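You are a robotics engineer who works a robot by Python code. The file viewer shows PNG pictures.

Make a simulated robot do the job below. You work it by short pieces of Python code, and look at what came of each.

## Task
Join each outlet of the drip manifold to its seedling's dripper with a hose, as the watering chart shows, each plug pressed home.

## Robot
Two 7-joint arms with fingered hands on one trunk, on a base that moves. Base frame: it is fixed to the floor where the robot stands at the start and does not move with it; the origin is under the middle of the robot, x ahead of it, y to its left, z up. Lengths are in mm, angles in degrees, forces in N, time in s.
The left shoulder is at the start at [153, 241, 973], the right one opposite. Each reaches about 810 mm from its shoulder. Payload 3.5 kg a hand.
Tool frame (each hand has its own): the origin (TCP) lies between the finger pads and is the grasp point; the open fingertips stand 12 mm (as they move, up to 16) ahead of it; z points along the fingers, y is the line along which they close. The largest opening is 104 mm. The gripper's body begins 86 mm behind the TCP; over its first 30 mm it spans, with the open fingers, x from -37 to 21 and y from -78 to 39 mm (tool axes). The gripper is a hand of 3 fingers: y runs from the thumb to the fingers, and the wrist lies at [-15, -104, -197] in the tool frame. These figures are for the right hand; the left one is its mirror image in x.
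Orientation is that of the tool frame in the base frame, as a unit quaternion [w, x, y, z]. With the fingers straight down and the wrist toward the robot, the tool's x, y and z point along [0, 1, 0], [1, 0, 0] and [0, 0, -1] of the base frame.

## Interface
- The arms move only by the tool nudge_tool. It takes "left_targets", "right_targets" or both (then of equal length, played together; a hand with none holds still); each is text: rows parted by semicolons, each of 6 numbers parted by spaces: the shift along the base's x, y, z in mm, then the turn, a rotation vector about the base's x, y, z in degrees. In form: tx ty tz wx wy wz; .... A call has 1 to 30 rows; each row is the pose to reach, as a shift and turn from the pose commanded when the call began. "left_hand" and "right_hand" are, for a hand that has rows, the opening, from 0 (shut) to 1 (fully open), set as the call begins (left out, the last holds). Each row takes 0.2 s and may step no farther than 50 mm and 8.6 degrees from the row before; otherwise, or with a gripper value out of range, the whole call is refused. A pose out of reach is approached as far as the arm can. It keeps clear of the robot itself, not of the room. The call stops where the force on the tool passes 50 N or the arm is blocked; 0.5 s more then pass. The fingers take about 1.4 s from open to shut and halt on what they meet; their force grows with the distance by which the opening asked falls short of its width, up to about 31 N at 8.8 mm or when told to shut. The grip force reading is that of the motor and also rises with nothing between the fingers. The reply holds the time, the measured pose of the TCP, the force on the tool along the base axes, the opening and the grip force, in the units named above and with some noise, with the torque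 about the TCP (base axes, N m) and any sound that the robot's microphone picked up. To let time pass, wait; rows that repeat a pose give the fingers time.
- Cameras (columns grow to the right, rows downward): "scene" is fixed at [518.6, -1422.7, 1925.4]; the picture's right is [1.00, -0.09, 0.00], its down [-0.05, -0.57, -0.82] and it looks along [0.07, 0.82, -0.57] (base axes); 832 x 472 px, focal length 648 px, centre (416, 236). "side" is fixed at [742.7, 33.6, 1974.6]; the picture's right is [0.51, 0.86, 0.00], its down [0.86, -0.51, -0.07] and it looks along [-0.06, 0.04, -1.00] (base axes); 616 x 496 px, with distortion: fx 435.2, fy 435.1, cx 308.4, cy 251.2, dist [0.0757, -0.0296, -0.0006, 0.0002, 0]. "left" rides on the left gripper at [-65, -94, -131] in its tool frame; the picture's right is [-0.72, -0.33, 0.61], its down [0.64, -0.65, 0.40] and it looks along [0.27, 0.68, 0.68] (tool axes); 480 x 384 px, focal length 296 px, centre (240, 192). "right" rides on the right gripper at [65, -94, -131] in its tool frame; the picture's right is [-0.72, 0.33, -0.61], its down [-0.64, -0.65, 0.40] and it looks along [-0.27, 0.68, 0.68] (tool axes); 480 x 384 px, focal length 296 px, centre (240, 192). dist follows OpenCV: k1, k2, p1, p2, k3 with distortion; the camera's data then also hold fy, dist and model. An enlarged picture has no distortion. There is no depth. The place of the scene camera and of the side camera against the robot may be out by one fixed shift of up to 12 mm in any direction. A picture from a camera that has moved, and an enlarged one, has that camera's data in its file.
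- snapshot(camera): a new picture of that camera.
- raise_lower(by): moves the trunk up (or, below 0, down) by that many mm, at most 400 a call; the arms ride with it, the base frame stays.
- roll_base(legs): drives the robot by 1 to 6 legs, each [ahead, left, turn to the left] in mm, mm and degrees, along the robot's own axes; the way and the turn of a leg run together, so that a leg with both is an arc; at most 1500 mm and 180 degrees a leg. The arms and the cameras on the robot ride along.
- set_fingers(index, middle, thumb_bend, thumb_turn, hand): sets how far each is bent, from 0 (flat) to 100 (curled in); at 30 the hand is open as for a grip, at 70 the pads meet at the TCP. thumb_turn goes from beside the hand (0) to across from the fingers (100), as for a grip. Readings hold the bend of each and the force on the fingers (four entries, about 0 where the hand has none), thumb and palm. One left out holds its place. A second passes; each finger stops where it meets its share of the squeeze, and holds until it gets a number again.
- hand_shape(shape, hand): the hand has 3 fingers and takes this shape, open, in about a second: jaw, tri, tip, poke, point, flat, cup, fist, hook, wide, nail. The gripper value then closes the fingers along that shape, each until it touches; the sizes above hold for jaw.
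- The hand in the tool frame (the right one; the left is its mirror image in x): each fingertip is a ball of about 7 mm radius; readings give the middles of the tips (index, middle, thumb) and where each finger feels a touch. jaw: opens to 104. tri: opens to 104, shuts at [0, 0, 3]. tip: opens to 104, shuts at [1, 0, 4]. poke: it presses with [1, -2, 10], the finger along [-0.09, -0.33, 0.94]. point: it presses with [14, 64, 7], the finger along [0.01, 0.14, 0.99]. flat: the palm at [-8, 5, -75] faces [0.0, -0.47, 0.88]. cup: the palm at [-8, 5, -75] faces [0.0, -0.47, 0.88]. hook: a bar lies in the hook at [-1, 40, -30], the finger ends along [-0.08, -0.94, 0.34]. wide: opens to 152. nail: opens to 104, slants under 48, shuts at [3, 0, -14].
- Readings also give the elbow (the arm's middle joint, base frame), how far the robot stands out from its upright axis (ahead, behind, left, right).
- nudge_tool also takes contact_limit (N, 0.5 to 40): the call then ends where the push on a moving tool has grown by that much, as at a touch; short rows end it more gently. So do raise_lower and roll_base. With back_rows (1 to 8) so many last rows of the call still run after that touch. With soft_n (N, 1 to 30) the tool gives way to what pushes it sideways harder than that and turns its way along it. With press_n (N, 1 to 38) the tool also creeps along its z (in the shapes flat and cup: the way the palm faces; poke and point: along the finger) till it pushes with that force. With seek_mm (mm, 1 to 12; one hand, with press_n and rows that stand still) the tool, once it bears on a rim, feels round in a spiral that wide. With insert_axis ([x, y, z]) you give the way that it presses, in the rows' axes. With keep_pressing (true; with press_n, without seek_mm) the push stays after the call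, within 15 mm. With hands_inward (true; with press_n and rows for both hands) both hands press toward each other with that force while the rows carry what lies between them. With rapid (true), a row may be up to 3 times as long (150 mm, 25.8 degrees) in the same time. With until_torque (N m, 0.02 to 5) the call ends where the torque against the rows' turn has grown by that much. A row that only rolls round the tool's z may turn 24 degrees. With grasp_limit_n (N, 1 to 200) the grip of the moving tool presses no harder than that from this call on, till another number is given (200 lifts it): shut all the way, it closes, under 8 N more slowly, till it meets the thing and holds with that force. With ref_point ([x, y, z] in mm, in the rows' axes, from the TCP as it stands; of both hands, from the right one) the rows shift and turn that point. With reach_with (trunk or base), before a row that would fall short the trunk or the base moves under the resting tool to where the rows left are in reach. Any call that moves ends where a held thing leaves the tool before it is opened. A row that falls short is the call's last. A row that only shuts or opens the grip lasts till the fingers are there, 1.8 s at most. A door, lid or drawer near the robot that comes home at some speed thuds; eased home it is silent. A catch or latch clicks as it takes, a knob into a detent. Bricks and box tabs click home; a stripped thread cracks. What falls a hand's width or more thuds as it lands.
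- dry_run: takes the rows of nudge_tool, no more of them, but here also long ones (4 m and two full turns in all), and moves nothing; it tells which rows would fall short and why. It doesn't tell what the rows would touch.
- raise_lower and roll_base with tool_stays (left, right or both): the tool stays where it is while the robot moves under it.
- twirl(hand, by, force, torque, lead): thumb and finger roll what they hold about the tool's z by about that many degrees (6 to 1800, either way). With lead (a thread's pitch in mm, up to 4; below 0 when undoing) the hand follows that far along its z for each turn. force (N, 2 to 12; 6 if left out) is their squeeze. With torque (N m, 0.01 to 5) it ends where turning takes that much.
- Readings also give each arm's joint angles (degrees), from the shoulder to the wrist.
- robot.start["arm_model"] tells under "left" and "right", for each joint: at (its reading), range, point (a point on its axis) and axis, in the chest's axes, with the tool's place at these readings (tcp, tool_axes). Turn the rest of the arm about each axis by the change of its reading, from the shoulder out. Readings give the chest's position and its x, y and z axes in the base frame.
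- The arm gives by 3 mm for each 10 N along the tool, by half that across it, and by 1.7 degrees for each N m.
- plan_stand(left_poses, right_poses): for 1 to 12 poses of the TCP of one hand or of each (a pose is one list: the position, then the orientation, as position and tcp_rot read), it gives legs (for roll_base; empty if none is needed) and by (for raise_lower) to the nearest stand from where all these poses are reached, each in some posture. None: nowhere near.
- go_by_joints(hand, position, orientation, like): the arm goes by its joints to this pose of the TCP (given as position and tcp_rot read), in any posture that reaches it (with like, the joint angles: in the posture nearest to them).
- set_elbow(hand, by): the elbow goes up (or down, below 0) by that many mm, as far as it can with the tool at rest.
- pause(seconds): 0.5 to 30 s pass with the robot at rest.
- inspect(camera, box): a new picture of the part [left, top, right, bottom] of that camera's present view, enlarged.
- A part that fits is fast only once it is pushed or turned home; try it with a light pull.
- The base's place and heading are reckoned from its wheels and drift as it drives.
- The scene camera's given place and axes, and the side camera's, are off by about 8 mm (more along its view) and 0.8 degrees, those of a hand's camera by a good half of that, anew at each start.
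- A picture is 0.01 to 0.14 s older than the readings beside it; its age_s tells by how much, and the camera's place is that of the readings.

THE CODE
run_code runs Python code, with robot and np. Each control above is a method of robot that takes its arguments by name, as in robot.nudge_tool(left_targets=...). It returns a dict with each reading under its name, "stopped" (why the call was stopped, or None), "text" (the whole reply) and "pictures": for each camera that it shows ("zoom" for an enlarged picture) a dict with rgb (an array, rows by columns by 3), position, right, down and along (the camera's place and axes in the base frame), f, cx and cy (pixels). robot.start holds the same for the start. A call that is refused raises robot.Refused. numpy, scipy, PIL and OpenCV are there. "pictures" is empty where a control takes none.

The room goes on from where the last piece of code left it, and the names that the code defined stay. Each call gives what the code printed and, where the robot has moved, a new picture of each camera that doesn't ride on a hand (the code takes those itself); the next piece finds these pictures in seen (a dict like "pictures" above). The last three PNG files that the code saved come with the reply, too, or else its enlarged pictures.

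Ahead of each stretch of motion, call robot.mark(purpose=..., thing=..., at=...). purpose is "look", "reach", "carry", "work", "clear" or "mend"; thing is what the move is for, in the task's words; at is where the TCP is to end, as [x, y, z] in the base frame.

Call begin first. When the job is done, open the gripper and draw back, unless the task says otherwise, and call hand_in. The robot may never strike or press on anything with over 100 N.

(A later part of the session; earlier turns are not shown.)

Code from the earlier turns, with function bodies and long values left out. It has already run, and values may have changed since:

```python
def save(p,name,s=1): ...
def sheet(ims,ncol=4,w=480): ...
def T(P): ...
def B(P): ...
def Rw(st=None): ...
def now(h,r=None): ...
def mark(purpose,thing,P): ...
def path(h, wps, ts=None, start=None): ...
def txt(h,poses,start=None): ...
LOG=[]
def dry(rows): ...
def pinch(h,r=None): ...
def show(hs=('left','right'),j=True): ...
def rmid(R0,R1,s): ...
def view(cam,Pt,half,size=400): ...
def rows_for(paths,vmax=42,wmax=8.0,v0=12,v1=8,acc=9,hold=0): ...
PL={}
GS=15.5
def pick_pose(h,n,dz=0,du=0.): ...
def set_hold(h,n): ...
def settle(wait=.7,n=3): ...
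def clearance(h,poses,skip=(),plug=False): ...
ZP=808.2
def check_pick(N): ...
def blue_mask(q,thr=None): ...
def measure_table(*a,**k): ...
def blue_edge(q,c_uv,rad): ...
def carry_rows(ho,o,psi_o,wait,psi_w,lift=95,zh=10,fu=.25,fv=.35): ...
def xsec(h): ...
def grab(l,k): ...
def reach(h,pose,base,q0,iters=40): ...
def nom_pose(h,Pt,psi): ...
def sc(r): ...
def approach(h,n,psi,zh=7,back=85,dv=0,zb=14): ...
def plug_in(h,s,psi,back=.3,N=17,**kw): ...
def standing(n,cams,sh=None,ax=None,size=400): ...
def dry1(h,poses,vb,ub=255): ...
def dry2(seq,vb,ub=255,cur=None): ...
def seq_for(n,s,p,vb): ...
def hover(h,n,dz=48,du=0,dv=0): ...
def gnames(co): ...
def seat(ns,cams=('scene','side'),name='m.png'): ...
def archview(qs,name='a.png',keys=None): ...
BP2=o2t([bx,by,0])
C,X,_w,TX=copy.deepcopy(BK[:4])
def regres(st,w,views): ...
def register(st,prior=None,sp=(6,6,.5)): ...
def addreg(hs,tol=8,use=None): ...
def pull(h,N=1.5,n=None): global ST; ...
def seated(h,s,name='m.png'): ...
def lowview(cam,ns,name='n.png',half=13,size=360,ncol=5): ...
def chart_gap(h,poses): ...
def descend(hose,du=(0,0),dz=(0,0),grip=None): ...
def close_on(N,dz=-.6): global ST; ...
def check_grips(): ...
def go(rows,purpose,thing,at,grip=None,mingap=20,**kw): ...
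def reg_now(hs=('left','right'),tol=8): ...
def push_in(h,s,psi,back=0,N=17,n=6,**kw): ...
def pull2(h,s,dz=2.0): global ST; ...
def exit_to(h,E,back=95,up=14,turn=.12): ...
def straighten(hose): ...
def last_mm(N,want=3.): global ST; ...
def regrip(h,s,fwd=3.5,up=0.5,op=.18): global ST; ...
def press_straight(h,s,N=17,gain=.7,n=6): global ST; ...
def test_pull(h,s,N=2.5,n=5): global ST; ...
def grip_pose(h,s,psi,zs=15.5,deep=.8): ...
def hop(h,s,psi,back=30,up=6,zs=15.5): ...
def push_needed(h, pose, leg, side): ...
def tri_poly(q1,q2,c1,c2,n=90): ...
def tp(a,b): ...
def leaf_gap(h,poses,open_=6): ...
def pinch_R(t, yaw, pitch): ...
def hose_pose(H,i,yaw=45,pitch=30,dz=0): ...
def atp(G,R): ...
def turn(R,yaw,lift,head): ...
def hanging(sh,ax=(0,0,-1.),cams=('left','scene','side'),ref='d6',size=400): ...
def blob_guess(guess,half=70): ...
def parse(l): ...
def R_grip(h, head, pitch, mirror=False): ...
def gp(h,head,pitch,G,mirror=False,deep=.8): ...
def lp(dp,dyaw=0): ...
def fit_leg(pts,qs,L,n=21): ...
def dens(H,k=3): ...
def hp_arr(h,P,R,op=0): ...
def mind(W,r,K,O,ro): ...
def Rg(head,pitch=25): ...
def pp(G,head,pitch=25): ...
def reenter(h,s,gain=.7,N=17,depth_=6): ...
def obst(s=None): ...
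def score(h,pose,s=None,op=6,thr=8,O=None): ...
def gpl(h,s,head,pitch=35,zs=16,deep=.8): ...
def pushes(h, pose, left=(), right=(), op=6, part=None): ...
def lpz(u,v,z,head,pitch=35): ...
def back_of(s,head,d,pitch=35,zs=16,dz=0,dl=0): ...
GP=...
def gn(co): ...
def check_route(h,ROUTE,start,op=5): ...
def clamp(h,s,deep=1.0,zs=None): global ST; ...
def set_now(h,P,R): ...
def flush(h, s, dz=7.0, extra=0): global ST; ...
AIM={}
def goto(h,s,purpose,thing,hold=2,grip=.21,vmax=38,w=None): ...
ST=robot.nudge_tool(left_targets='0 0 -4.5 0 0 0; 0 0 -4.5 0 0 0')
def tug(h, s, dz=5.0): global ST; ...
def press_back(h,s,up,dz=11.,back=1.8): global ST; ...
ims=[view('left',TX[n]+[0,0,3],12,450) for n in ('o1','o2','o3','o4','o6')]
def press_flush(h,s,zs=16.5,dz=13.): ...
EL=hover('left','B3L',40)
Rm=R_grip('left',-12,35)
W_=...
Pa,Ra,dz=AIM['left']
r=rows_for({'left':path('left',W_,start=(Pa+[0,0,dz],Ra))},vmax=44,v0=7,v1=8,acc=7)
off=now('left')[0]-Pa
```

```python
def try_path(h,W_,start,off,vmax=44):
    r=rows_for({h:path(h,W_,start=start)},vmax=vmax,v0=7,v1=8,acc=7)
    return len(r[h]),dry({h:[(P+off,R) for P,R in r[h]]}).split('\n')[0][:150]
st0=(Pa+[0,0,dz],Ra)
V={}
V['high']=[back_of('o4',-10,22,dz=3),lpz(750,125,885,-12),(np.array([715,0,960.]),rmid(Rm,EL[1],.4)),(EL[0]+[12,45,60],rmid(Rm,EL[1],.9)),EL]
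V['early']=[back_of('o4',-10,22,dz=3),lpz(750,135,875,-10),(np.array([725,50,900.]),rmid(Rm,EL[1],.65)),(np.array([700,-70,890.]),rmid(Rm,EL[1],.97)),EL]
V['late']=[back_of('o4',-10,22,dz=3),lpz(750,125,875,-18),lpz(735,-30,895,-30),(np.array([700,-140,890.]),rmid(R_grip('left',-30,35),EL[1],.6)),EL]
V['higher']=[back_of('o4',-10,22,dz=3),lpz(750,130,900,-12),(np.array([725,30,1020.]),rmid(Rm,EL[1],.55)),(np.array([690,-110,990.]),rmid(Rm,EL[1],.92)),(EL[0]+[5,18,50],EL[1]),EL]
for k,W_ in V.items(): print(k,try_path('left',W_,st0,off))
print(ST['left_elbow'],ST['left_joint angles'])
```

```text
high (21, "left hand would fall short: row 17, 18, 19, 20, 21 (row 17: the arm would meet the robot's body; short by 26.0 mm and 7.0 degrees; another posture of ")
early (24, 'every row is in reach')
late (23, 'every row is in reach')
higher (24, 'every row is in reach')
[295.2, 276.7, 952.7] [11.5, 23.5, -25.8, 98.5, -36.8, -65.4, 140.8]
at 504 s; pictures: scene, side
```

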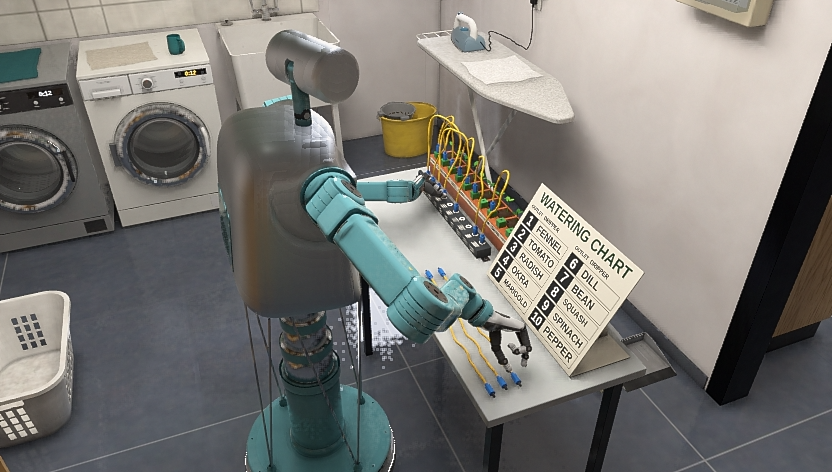

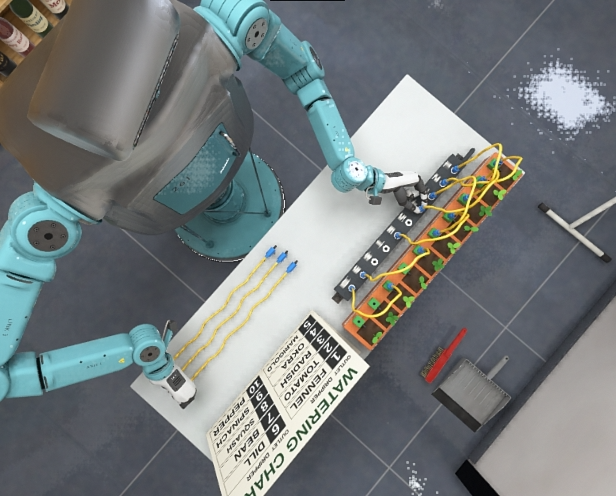

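```python
okv=[]
for k in ('late','early'):
    r=rows_for({'left':path('left',V[k],start=st0)},vmax=44,v0=7,v1=8,acc=7)['left']
    tx=dry({'left':[(P+off,R) for P,R in r+[pick_pose('left','B3L',16),pick_pose('left','B3L',-5)]]}).split('\n')[0][:200]
    print(k,tx,clearance('left',r,skip=('o4',)))
    if 'every row' in tx: okv.append(k)
if okv:
    goto('left',None,'reach','both plugs of the next hose',w=V[okv[0]],vmax=44,grip=.22)
    seat(['o1','o2','o3','o4','o6','o9'],name='n.png')
```

```text
late every row is in reach {}
early every row is in reach {}
t 511.0 stopped None {}
  l pinch [ 652.3 -195.8  849.2] F [ 0.7 -0.2 -0.6] w 20.8 g 0.1 tips [[0.5, 18.5, 4.6], [0.1, -18.6, 3.0]] q [66, -14, -104, 80, 25, -115, 82]
  r pinch [ 650.7 -620.   848.1] F [ 0.4 -0.2  0.6] w 25.0 g 0.0 tips [[-0.1, 17.0, 4.0], [0.3, -19.9, 3.9]] q [51, 78, -88, 123, 2, -72, 65]
  cost 42 rivals [(17, 1.7), (17, 1.7)]
o1 views 2 shoulder [-0.2  0.   1. ] tip [ -0.2  -0.  -10. ] axis deg [ 0.1 -0.1] hex dir 56.81029345442177 sd [0.3 0.6 0.7 0.5 0.3 1.3]
  cost 38 rivals [(25, 1.1), (25, 1.1)]
o2 views 2 shoulder [-0.   0.1  0.6] tip [  0.   -0.  -10.4] axis deg [ 0.4 -0.9] hex dir 57.273074310698576 sd [0.3 0.6 0.7 0.5 0.3 1.2]
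  cost 35 rivals [(21, 0.9), (21, 0.9)]
o3 views 2 shoulder [-0.1  0.2  0.5] tip [ -0.1   0.1 -10.5] axis deg [ 0.2 -0.5] hex dir 59.904137323645294 sd [0.3 0.5 0.6 0.5 0.3 0.8]
  cost 31 rivals []
o4 views 2 shoulder [-0.   0.3  0.4] tip [ -0.1   0.2 -10.6] axis deg [-0.3 -0.4] hex dir 59.920570133235216 sd [0.3 0.5 0.6 0.5 0.3 0.7]
  cost 42 rivals [(4, 1.4), (5, 1.4)]
o6 views 2 shoulder [-0.2  0.3  0.9] tip [ -0.5   0.8 -10.1] axis deg [-1.9  2.6] hex dir 57.26368043313667 sd [0.3 0.5 0.6 0.5 0.4 0.8]
  cost 36 rivals [(48, 4.7), (49, 4.7)]
o9 views 2 shoulder [0.1 0.  0.6] tip [  0.1  -0.1 -10.4] axis deg [-0.1 -0.4] hex dir 59.017650283841014 sd [0.3 0.4 0.6 0.5 0.4 0.7]
at 511 s; pictures: scene, side, n.png
```

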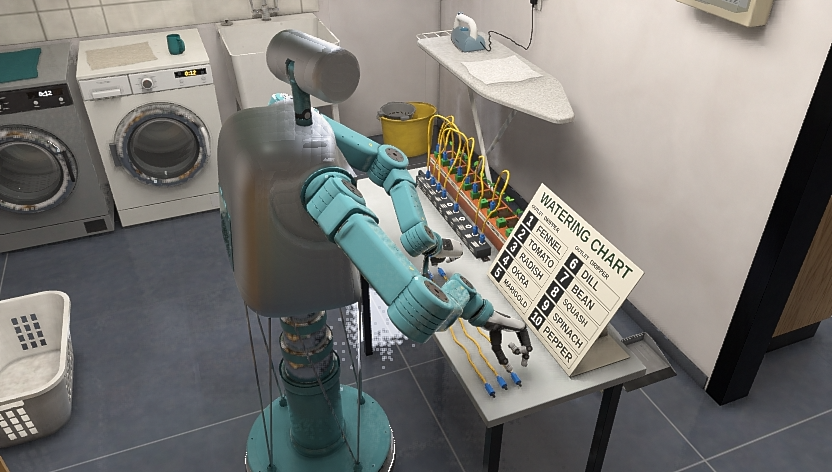

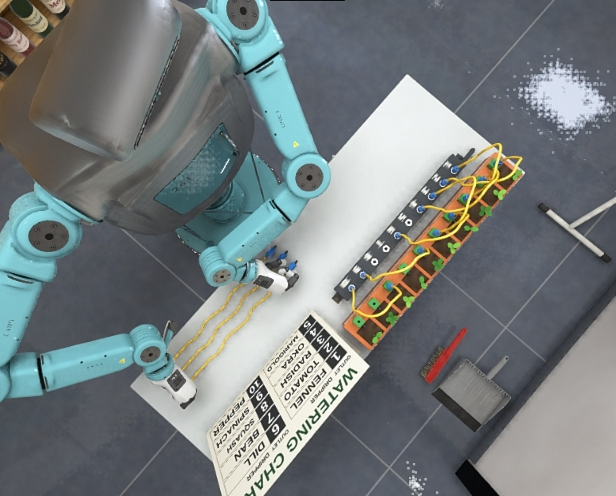

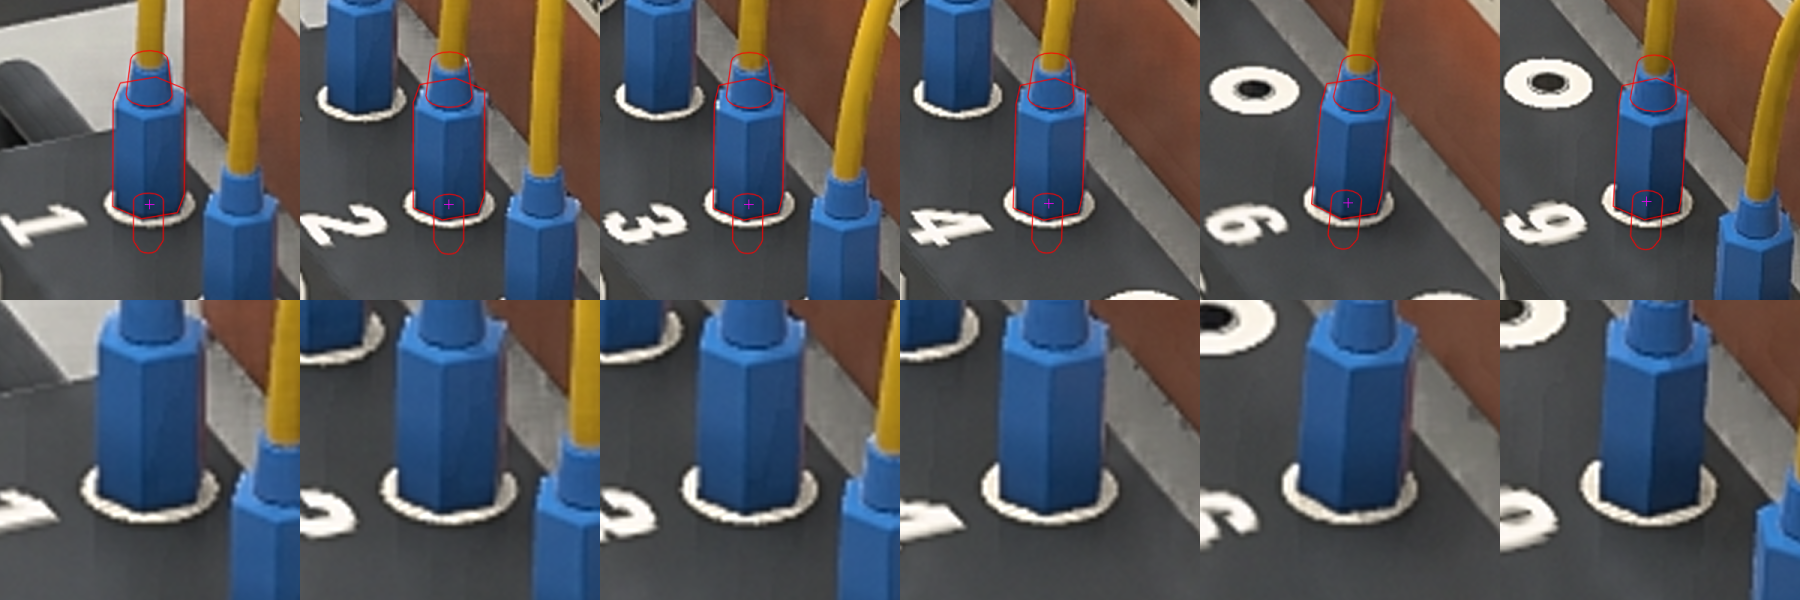

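```python
def dryR(poses,vb=None,ub=None,h='right'):
    d=np.array([0 if ub is None else BP2[0]-ub,0 if vb is None else BP2[1]-vb,0.])
    Lfar=[(np.array([700,120,900.])+d*0,R_grip('left',-15,35))]*len(poses)
    Lfar[0]=(np.array([690,-60,930.]),rmid(now('left')[1],Lfar[1][1],.6))
    tx=robot.dry_run(left_targets=txt('left',Lfar),right_targets=txt('right',[(P+d,R) for P,R in poses]))['text']
    return [l[:230] for l in tx.split('\n') if 'fingertips' not in l]
def seqR(s,head,pitch=35):
    R=R_grip('right',head,pitch); hd=np.array([np.cos(np.radians(head)),np.sin(np.radians(head)),0]); Rw_=R_grip('right',35,35)
    return [(np.array([665,-470,930.]),rmid(now('right')[1],Rw_,.5)),(np.array([720,-250,935.]),Rw_),(np.array([730,TX[s][1]-60,935.]),R),gp('right',head,pitch,TX[s]+[0,0,36]-hd*40),gp('right',head,pitch,TX[s]+[0,0,33]),gp('right',head,pitch,TX[s]+[0,0,5])]
for s,heads in (('d7',(20,30,40,45)),('d9',(-5,0,10)),('d10',(10,20))):
    for hd_ in heads: print(s,hd_,dryR(seqR(s,hd_)))
```

```text
d7 20 ["right hand would fall short: row 4, 5, 6 (row 4: the arm would meet the robot's body; short by 74.0 mm and 0.0 degrees; no clear posture reaches the last pose from here; it does with the base 71.0 mm ahead and 71.0 to the left and"]
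d7 30 ['right hand would fall short: row 5, 6 (row 5: joint 2 at its end (1 is at the shoulder); short by 20.0 mm and 0.0 degrees; the last pose is in reach with the trunk moved by -150.0 mm; with reach_with the robot looks for a place fr']
d7 40 ['every row is in reach']
d7 45 ['every row is in reach']
d9 -5 ["right hand would fall short: row 3, 4, 5, 6 (row 3: the arm would meet the robot's body; short by 12.0 mm and 7.0 degrees; the last pose is in reach with the trunk moved by -150.0 mm; with reach_with the robot looks for a place fr"]
d9 0 ["right hand would fall short: row 3, 4, 5, 6 (row 3: the arm would meet the robot's body; short by 5.0 mm and 3.0 degrees; the last pose is in reach with the trunk moved by -150.0 mm; with reach_with the robot looks for a place fro"]
d9 10 ['every row is in reach']
d10 10 ['every row is in reach']
d10 20 ['every row is in reach']
at 511 s; pictures: scene, side
```

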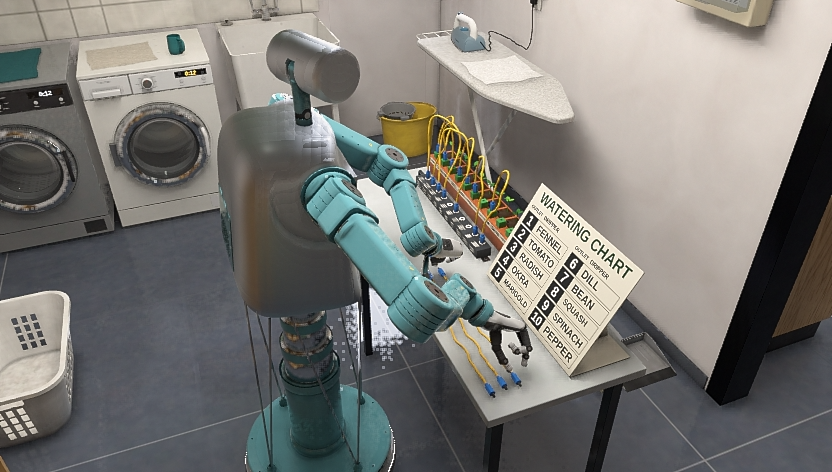

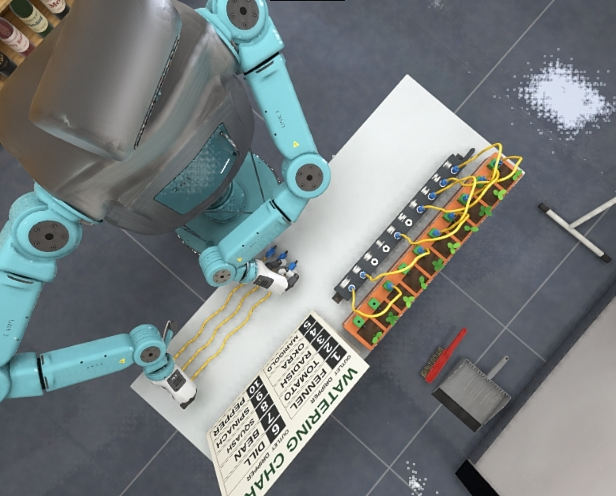

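```python
print(GS,ZP)
ims=measure_table('B3L',['left','scene','side'])
ims2=measure_table('B3R',['right','scene','side'])
print(PL['B3L'],PL['B3R'],pinch('left'),pinch('right'))
save(sheet(list(ims)+list(ims2),3,400),'m.png')
```

```text
15.5 808.2
  cost 92 rivals [(53, 1.2), (53, 1.2)]
B3L views 3 shift [-0.2  0.3  0.2] axis [0.2 0.3] roll 7 sd [0.2 0.4 0.3 0.6 0.5 1.3] offs [ 0.8 -0.5 -0.2 -0.8 -0.5 -0.1]
  cost 48 rivals []
B3R views 2 shift [ 2.   0.8 -2.2] axis [-0.8  0.5] roll -1 sd [0.3 0.4 0.3 0.5 0.5 0.8] offs [ 0.6  0.9  0.3 -1. ]
(array([ 652. , -180.3,  809.5]), array([0., 1., 0.])) (array([ 652.5, -636.2,  807.2]), array([-0., -1.,  0.])) [ 652.3 -195.8  849.2] [ 650.7 -620.   848.1]
at 511 s; pictures: m.png
```

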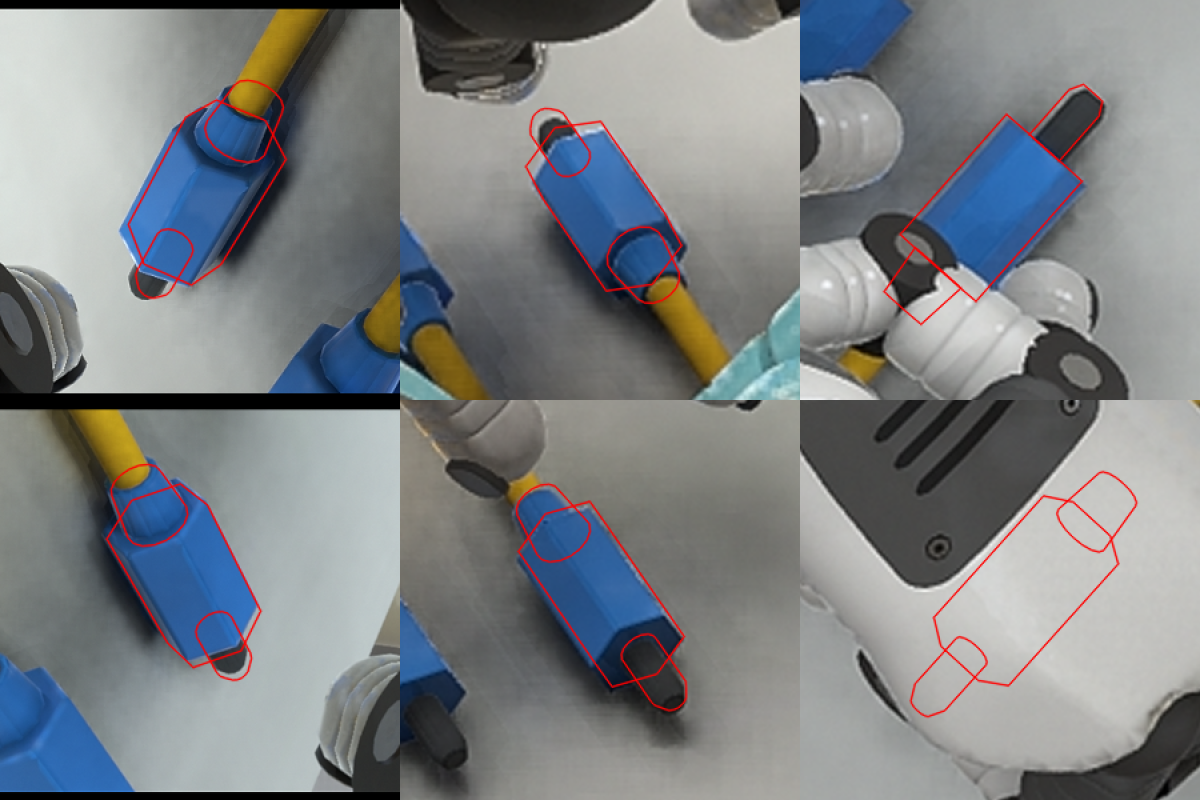

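```python
straighten('B3')
N=descend('B3',du=(.2,.6),dz=(-1.,-1.8))
save(sheet([view(h,PL[N[h]][0]-12*PL[N[h]][1],30,500)['rgb'] for h in N]+[view('scene',PL['B3R'][0]+[0,12,0],30,500)['rgb']],3,500),'m.png')
```

```text
t 512.2 stopped None {}
  l pinch [ 654.7 -194.2  809.5] F [-0.9 -1.1  3.8] w 21.5 g 0.1 tips [[0.5, 18.5, 4.6], [1.1, -19.0, 3.3]] q [56, -14, -99, 72, 12, -111, 75]
  r pinch [ 650.7 -621.4  806.7] F [-1.4  2.   4.9] w 25.0 g 6.5 tips [[-0.1, 17.0, 4.0], [-0.7, -20.7, 2.5]] q [48, 73, -90, 116, -2, -70, 69]
left [0.1, 0.0, 0.0, 0.1, 3.4, 0.0] [None, None, [-1.5, -22.9, 11.8]] pinch-plug [ 2.7  1.6 -0.1]
right [1.4, 0.0, 0.0, 0.0, 3.9, 0.1] [[2.8, 19.7, 12.2], None, [2.2, -23.4, 12.1]] pinch-plug [-1.7 -0.7 -0.5]
at 513 s; pictures: scene, side, m.png
```

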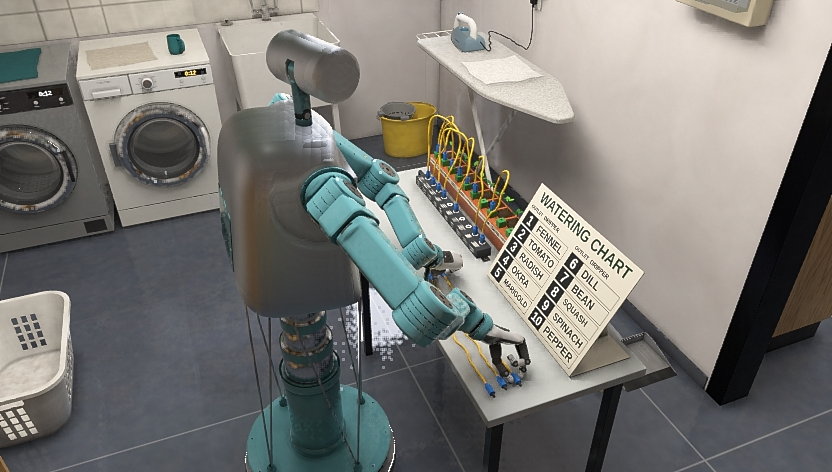

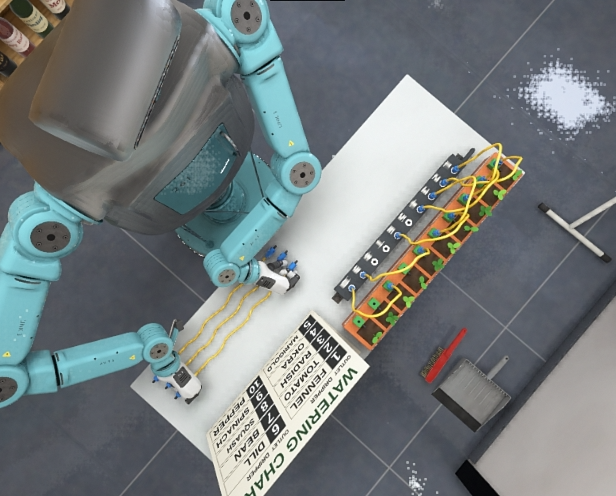

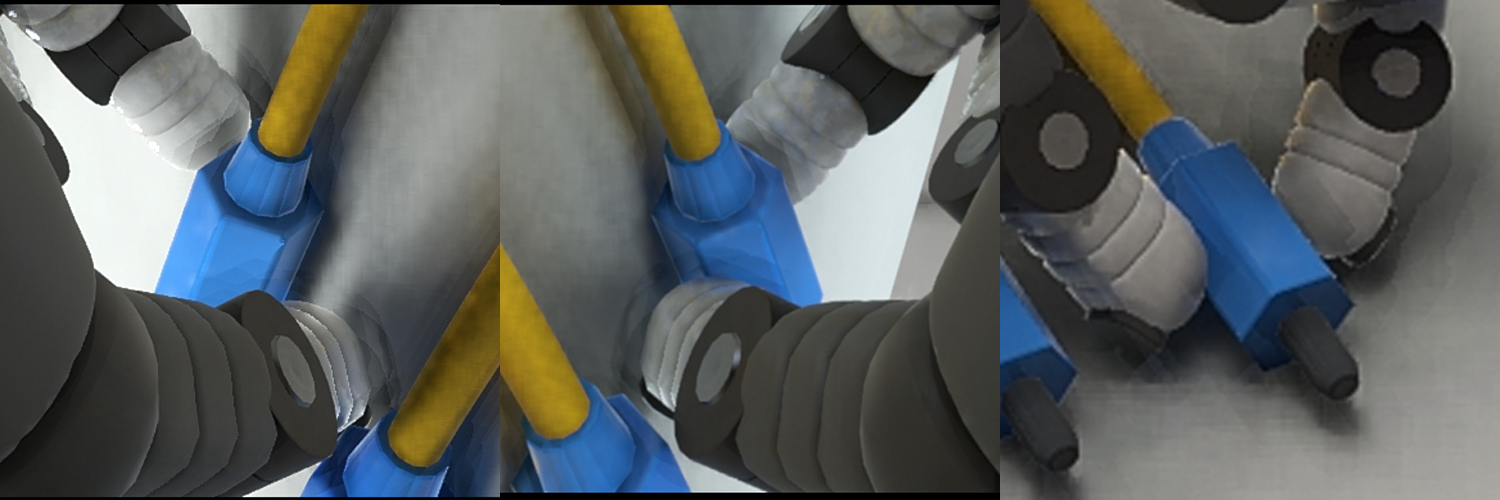

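```python
def close2(N,dl,dr):
    global ST
    a={}
    for h_,d in (('left',dl),('right',dr)):
        w=Rw().T@B(d); a[h_+'_targets']=f'{w[0]:.2f} {w[1]:.2f} {w[2]:.2f} 0 0 0'; a[h_+'_hand']=0
    mark('reach','grip both plugs of the hose',now('right')[0])
    ST=robot.nudge_tool(**a); LOG.append(ST['text'])
    if min(ST[h_+'_finger forces'][0] for h_ in N)<8:
        r='0 0 0 0 0 0'; ST=robot.nudge_tool(left_targets=r,right_targets=r,left_hand=0,right_hand=0); LOG.append(ST['text'])
    settle(.2); show(j=False)
    for h_ in N: set_hold(h_,N[h_])
close2(N,(-1.2,0,-1.4),(.6,0,-.6))
check_grips()
```

```text
t 513.3 stopped None {}
  l pinch [ 655.5 -196.5  809.8] F [ 1.8 -1.5  8.4] w 6.0 g 4.6 tips [[-0.1, 14.5, 5.6], [1.0, -13.7, 3.0]]
  r pinch [ 653.3 -621.3  809.4] F [1.  0.2 4.1] w 17.6 g 30.9 tips [[1.7, 9.1, 2.0], [-3.0, -12.6, 0.8]]
left grip from shoulder 15.1 off axis [ 4.7  0.  -2.7] w 6.0 forces [8.5, 0.1, 0.1, 0.0, 2.0, 0.0]
right grip from shoulder 14.9 off axis [1.6 0.  1.4] w 17.6 forces [28.4, 0.1, 0.1, 0.1, 23.7, 0.0]
  cost 59 rivals []
left views 3 shift [-4.8 -0.8  3.2] sd [0.3 0.4 0.4 0.7 0.5 1.4] offs [ 1.1  0.   0.1 -1.2 -0.1  0.3] tip [ 651.7 -170.2  809.9] axis deg [-0.6 57.3]
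left grip: from shoulder 14.4 plug ahead of tips -3.2 w 6.0
index [  2.2  17.6 -15.4] touch [  8.8  19.8 -12.5] thumb [ -1.1 -10.5 -15.3] touch [  3.9  -8.3 -13.6] hex x dir deg from ahead 34.12507099151073
  cost 108 rivals [(147, 1.4)]
right views 3 shift [-1.1 -1.  -0.8] sd [0.3 0.3 0.3 0.7 0.7 2.2] offs [ 0.3  0.6 -0.2 -0.4  0.3 -0.6] tip [ 655.5 -648.   809.1] axis deg [  5.8 -56.9]
right grip: from shoulder 15.8 plug ahead of tips 1.2 w 17.6
index [ -0.5  11.5 -16.5] touch [  1.   10.  -15.7] thumb [ -2.9 -10.5 -15. ] touch [ -1.3  -6.1 -15.4] hex x dir deg from ahead 19.13425805794634
at 513 s; pictures: scene, side, m.png
```

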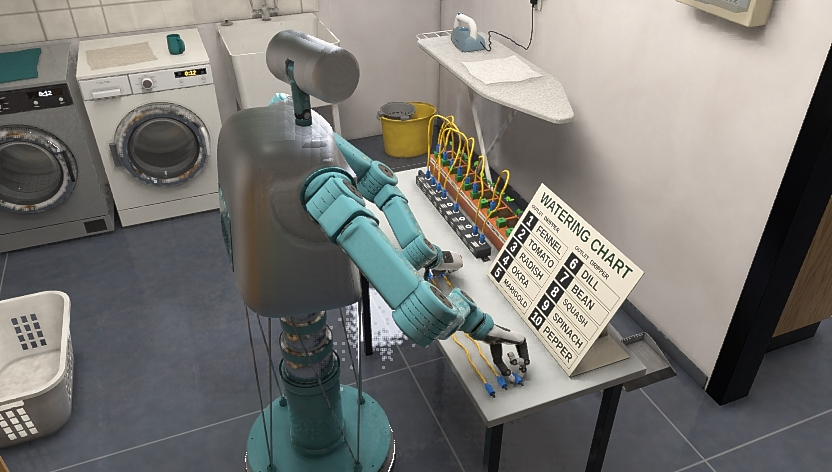

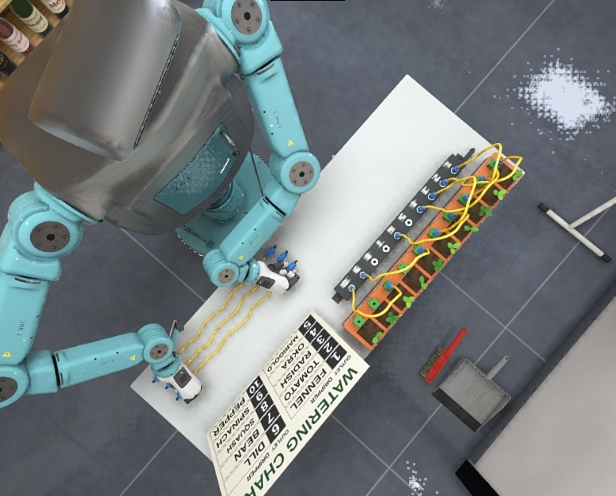

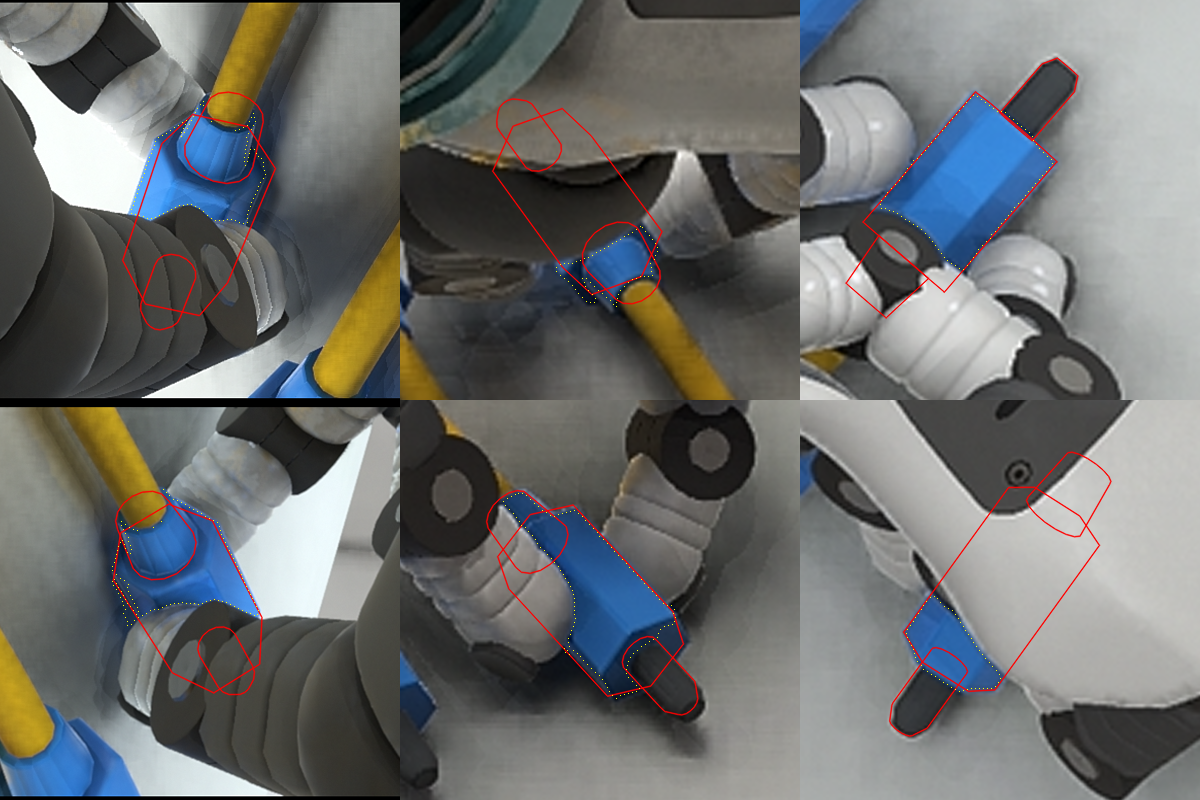

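```python
w=Rw().T@B([-1.2,0,1.6])
ST=robot.nudge_tool(left_targets=f'{w[0]:.2f} {w[1]:.2f} {w[2]:.2f} 0 0 0; {w[0]:.2f} {w[1]:.2f} {w[2]:.2f} 0 0 0',left_hand=0); LOG.append(ST['text'])
settle(.3); show(j=False); print(ST['left_finger forces'],ST['right_finger forces'],ST['left_bend'],ST['right_bend'])
set_hold('left','B3L'); check_grips()
```

```text
t 514.2 stopped None {}
  l pinch [ 652.3 -196.4  808.6] F [0.3 0.1 5. ] w 4.1 g 31.2 tips [[-1.3, 10.9, 5.1], [0.4, -11.6, 2.4]]
  r pinch [ 653.7 -621.1  809.5] F [ 0.5 -0.1  4.1] w 16.2 g 31.4 tips [[1.0, 10.3, 1.7], [-3.0, -12.6, 0.8]]
[35.1, 0.0, 0.0, 0.0, 31.1, 0.0] [27.6, 0.0, 0.0, 0.0, 25.4, 0.0] [65.0, 97.0, 66.0, 100.0] [70.0, 100.0, 63.0, 100.0]
left grip from shoulder 15.6 off axis [ 0.9  0.  -0.7] w 4.1 forces [35.1, 0.0, 0.0, 0.0, 31.1, 0.0]
  cost 61 rivals [(1, 1.5), (1, 1.5)]
left views 3 shift [-2.4 -0.7 -0.1] sd [0.3 0.4 0.4 1.4 1.3 2.4] offs [ 0.5 -0.3 -0.2 -0.5  0.1  0.1] tip [ 650.6 -170.   808.5] axis deg [ 0.1 57.3]
left grip: from shoulder 15.1 plug ahead of tips 0.3 w 4.1
index [  2.   13.  -15.4] touch [  1.2  10.3 -14.8] thumb [ -1.4  -9.4 -15.3] touch [ -1.6  -4.4 -14.1] hex x dir deg from ahead 24.324512069806303
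  cost 88 rivals []
right views 3 shift [ 0.3 -0.6  0.1] sd [0.3 0.3 0.4 1.1 0.3 2.7] offs [ 0.1  0.6 -0.1 -0.4  0.3 -0.4] tip [ 656.2 -648.1  808.7] axis deg [  7.1 -56.8]
right grip: from shoulder 16.1 plug ahead of tips 2.0 w 16.2
index [ -1.3  12.5 -16.3] touch [ -0.6   9.4 -16.1] thumb [ -2.7 -10.7 -15.8] touch [ -2.1  -5.4 -15.6] hex x dir deg from ahead 20.074924373475866
at 514 s; pictures: scene, side, m.png
```

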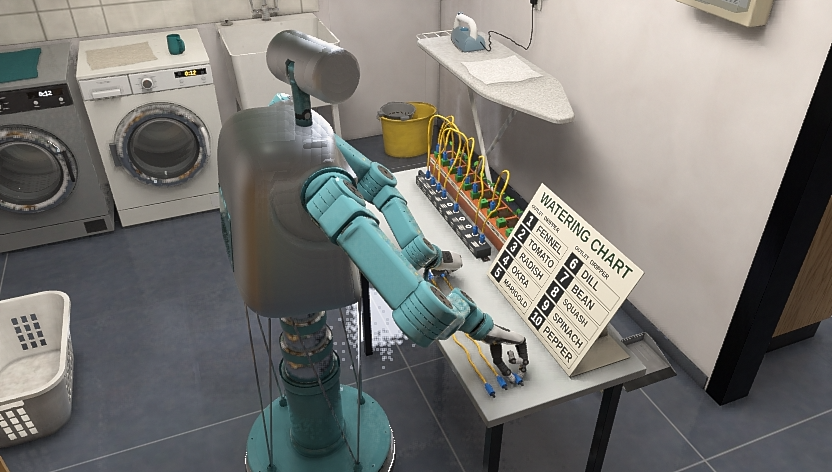

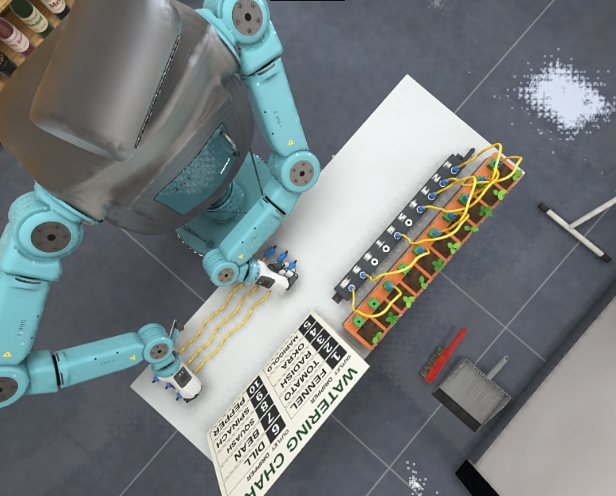

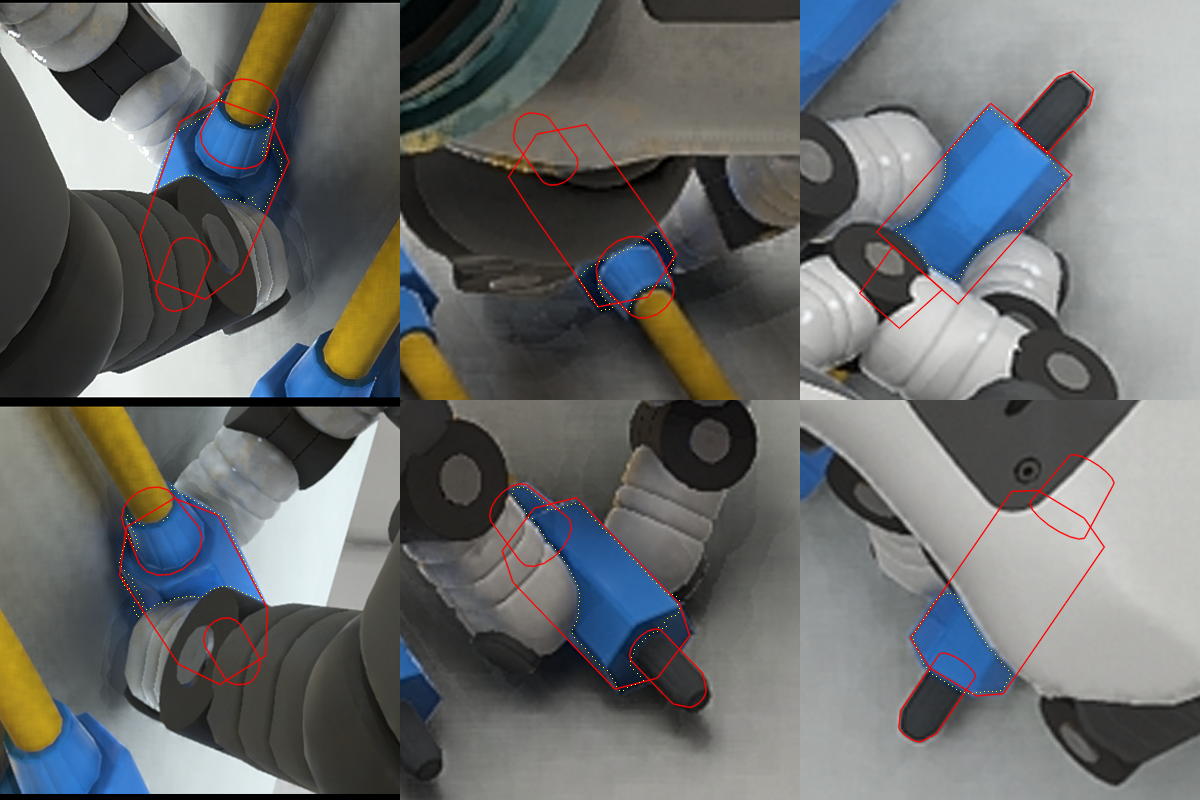

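```python
mark('reach','grip the right plug deeper',now('right')[0])
w=Rw().T@B([1.0,0,1.2])
ST=robot.nudge_tool(right_targets=f'{w[0]:.2f} {w[1]:.2f} {w[2]:.2f} 0 0 0; {w[0]:.2f} {w[1]:.2f} {w[2]:.2f} 0 0 0',right_hand=.19); LOG.append(ST['text'])
settle(.2); show(('right',),j=False); print(ST['right_finger forces'],ST['right_bend'],ST.get('right_touch'))
ims=measure_table('B3R',['right','scene','side'],400); print(PL['B3R'],'pinch-plug',pinch('right')-(PL['B3R'][0]-GS*PL['B3R'][1]))
save(sheet(ims,3,400),'m.png')
```

```text
t 514.9 stopped None {}
  r pinch [ 654.1 -620.7  809.1] F [-0.4 -0.1  0.7] w 21.1 g 0.1 tips [[1.6, 12.4, 2.0], [-4.4, -15.1, 2.0]]
[1.7, 0.1, 0.1, 0.0, 0.9, 0.0] [67.0, 100.0, 62.0, 100.0] [[2.0, 9.7, 6.7], None, [-1.9, -8.8, 2.4]]
  cost 72 rivals []
B3R views 3 shift [ 2.6 -0.2 -1.3] axis [4.1 1.5] roll 56 sd [0.3 0.3 0.3 0.5 0.6 1.4] offs [ 0.5  0.9 -0.1 -0.4  0.6  0. ]
(array([ 654.3, -637.2,  808.3]), array([ 0.1, -1. ,  0. ])) pinch-plug [0.9 1.  1.2]
at 515 s; pictures: scene, side, m.png
```

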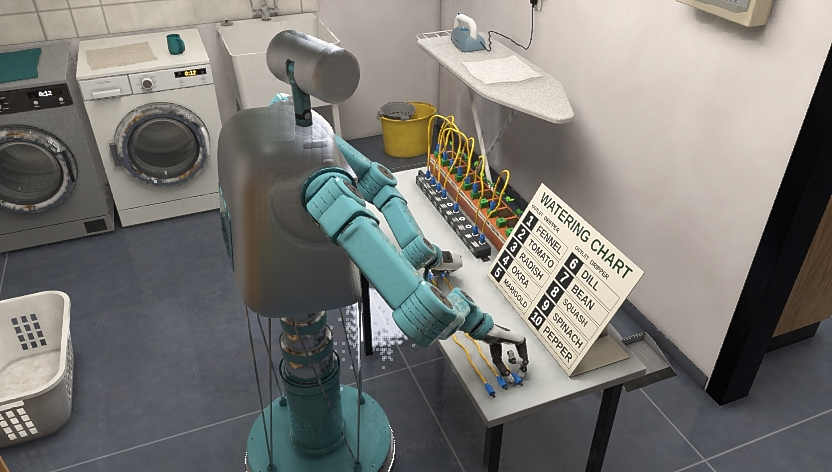

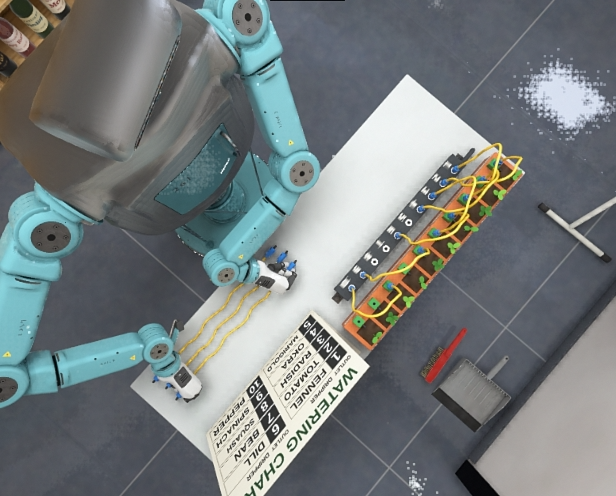

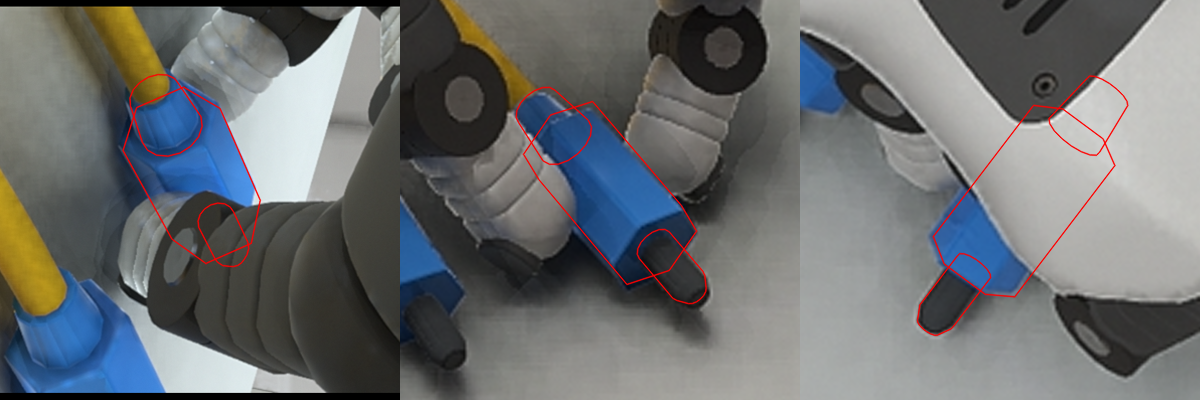

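```python
ST=robot.nudge_tool(right_targets='0 0 3 0 0 0; 0 0 4 0 0 0; 0 0 4 0 0 0',right_hand=.25); LOG.append(ST['text'])
settle(.3); show(('right',),j=False); print(ST['right_finger forces'],ST['right_bend'],ST.get('right_touch'))
ims=measure_table('B3R',['right','scene','side'],400); print(PL['B3R'],'pinch-plug',pinch('right')-(PL['B3R'][0]-GS*PL['B3R'][1]))
save(sheet(ims,3,400),'m.png')
```

```text
t 516.0 stopped None {}
  r pinch [ 654.1 -623.3  811.3] F [-0.2 -0.4 -0.3] w 26.6 g 0.2 tips [[-0.7, 19.9, 4.2], [-1.3, -20.9, 3.3]]
[0.0, 0.1, 0.0, 0.0, 0.1, 0.0] [60.0, 94.0, 60.0, 100.0] None
  cost 65 rivals []
B3R views 3 shift [ 2.3 -1.3 -1.8] axis [1.6 0.7] roll 2 sd [0.3 0.3 0.3 0.5 0.5 0.9] offs [ 1.   0.4 -0.3 -0.4  0.2 -0. ]
(array([ 653.4, -638.3,  807.7]), array([ 0., -1.,  0.])) pinch-plug [ 1.1 -0.5  3.8]
at 516 s; pictures: scene, side, m.png
```

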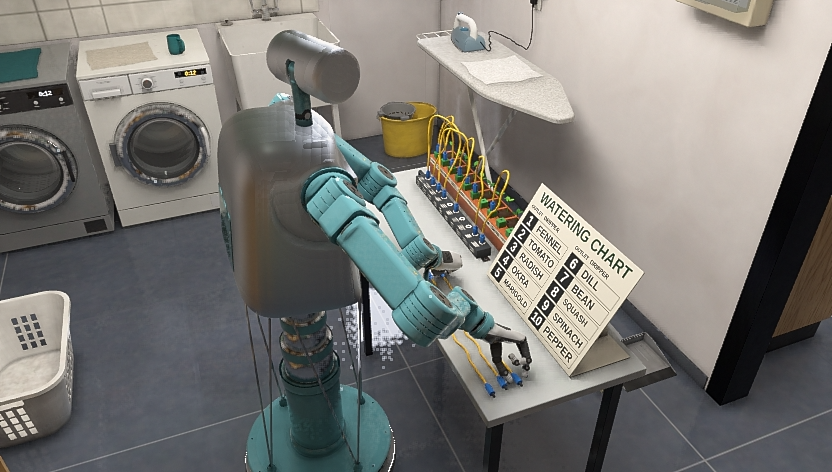

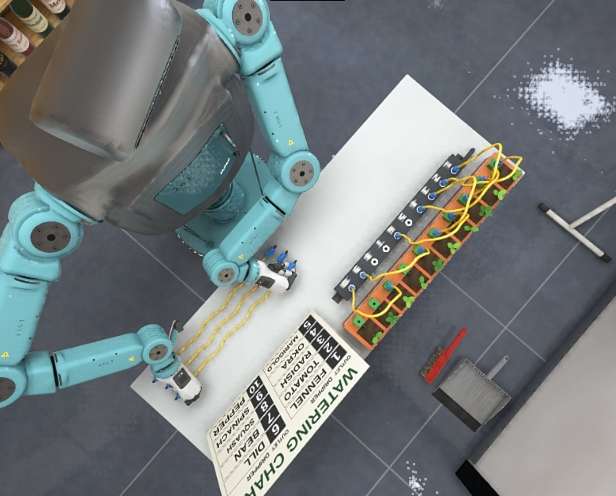

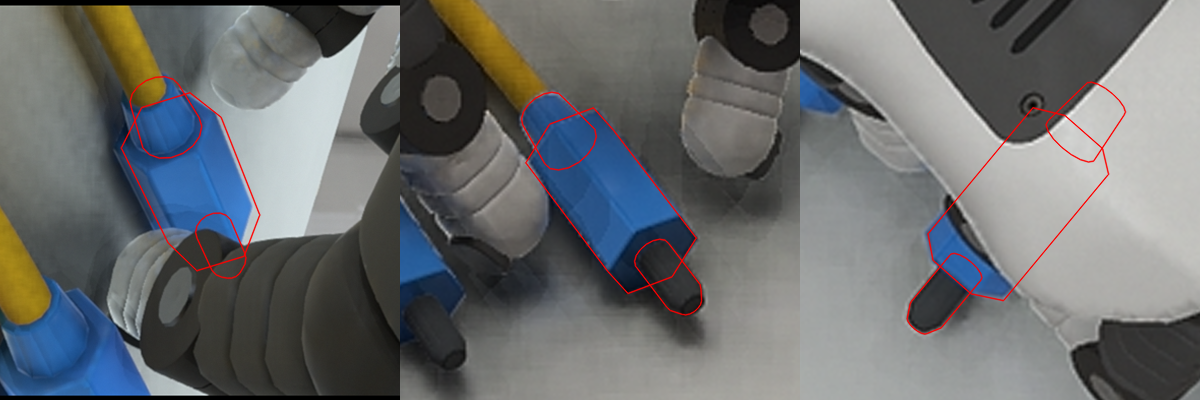

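```python
w=Rw().T@B([-.4,0,-3.7]); r=f'{w[0]:.2f} {w[1]:.2f} {w[2]:.2f} 0 0 0'
ST=robot.nudge_tool(right_targets=f'0 0 -1.5 0 0 0; {r}; {r}',right_hand=.2); LOG.append(ST['text'])
show(('right',),j=False); print(ST['right_finger forces'],ST['right_bend'],ST.get('right_touch'))
Fz=T(ST['right_wrist_force'])[2]; fs_=sum(ST['right_finger forces'])
if 1.<fs_<6:
    dz=-np.clip((3.8-fs_)*.35,0,.8)
    ST=robot.nudge_tool(right_targets=f'0 0 {dz:.2f} 0 0 0; 0 0 {dz:.2f} 0 0 0; 0 0 {dz:.2f} 0 0 0',right_hand=0); LOG.append(ST['text'])
    settle(.3); show(j=False); print(ST['right_finger forces'],ST['right_bend']); set_hold('right','B3R'); check_grips()
```

```text
t 517.1 stopped None {}
  r pinch [ 655.9 -621.8  807.6] F [-0.1  0.4  3.1] w 18.8 g 0.2 tips [[-0.1, 17.5, 4.4], [-0.8, -17.8, 3.3]]
[0.3, 0.0, 0.1, 0.0, 2.9, 0.0] [60.0, 93.0, 63.0, 100.0] [[2.5, 20.1, 12.5], None, [2.6, -20.9, 13.0]]
t 518.4 stopped None {}
  l pinch [ 652.2 -196.4  808.5] F [ 1.5 -0.3  4.7] w 4.1 g 31.2 tips [[-1.3, 10.9, 5.1], [0.4, -11.6, 2.4]]
  r pinch [ 655.3 -621.3  809.3] F [1.4 0.3 3.4] w 6.9 g 31.5 tips [[1.1, 11.5, 3.5], [-1.0, -12.2, 2.5]]
[32.5, 0.0, 0.0, 0.0, 30.7, 0.1] [66.0, 96.0, 66.0, 100.0]
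right grip from shoulder 16.9 off axis [2.6 0.1 1.4] w 6.9 forces [32.5, 0.0, 0.0, 0.0, 30.7, 0.1]
  cost 61 rivals [(0, 1.1), (0, 1.1)]
left views 3 shift [-0.   0.1 -0. ] sd [0.3 0.4 0.4 0.8 0.7 2.4] offs [ 0.4 -0.2 -0.1 -0.5  0.   0. ] tip [ 650.2 -170.   808.5] axis deg [-0.4 57.3]
left grip: from shoulder 15.4 plug ahead of tips -0.4 w 4.1
index [  2.   13.1 -15.6] touch [  2.5  10.6 -15.3] thumb [ -1.5  -9.4 -15.3] touch [ -0.4  -4.3 -14.6] hex x dir deg from ahead 22.44730053698534
  cost 143 rivals [(13, 1.3), (13, 1.3)]
right views 3 shift [-1.3  0.6 -1.1] sd [0.3 0.3 0.4 1.1 1.1 1.8] offs [ 0.1  0.4 -0.4 -0.6  0.1 -0.4] tip [ 654.9 -648.6  808.2] axis deg [  1.2 -57.3]
right grip: from shoulder 16.4 plug ahead of tips 1.3 w 6.9
index [ -0.5  12.9 -16.8] touch [  0.7   9.3 -16.3] thumb [ -2.5 -10.8 -15.7] touch [ -1.9  -6.2 -16.1] hex x dir deg from ahead 18.59655726978348
at 518 s; pictures: scene, side, m.png
```

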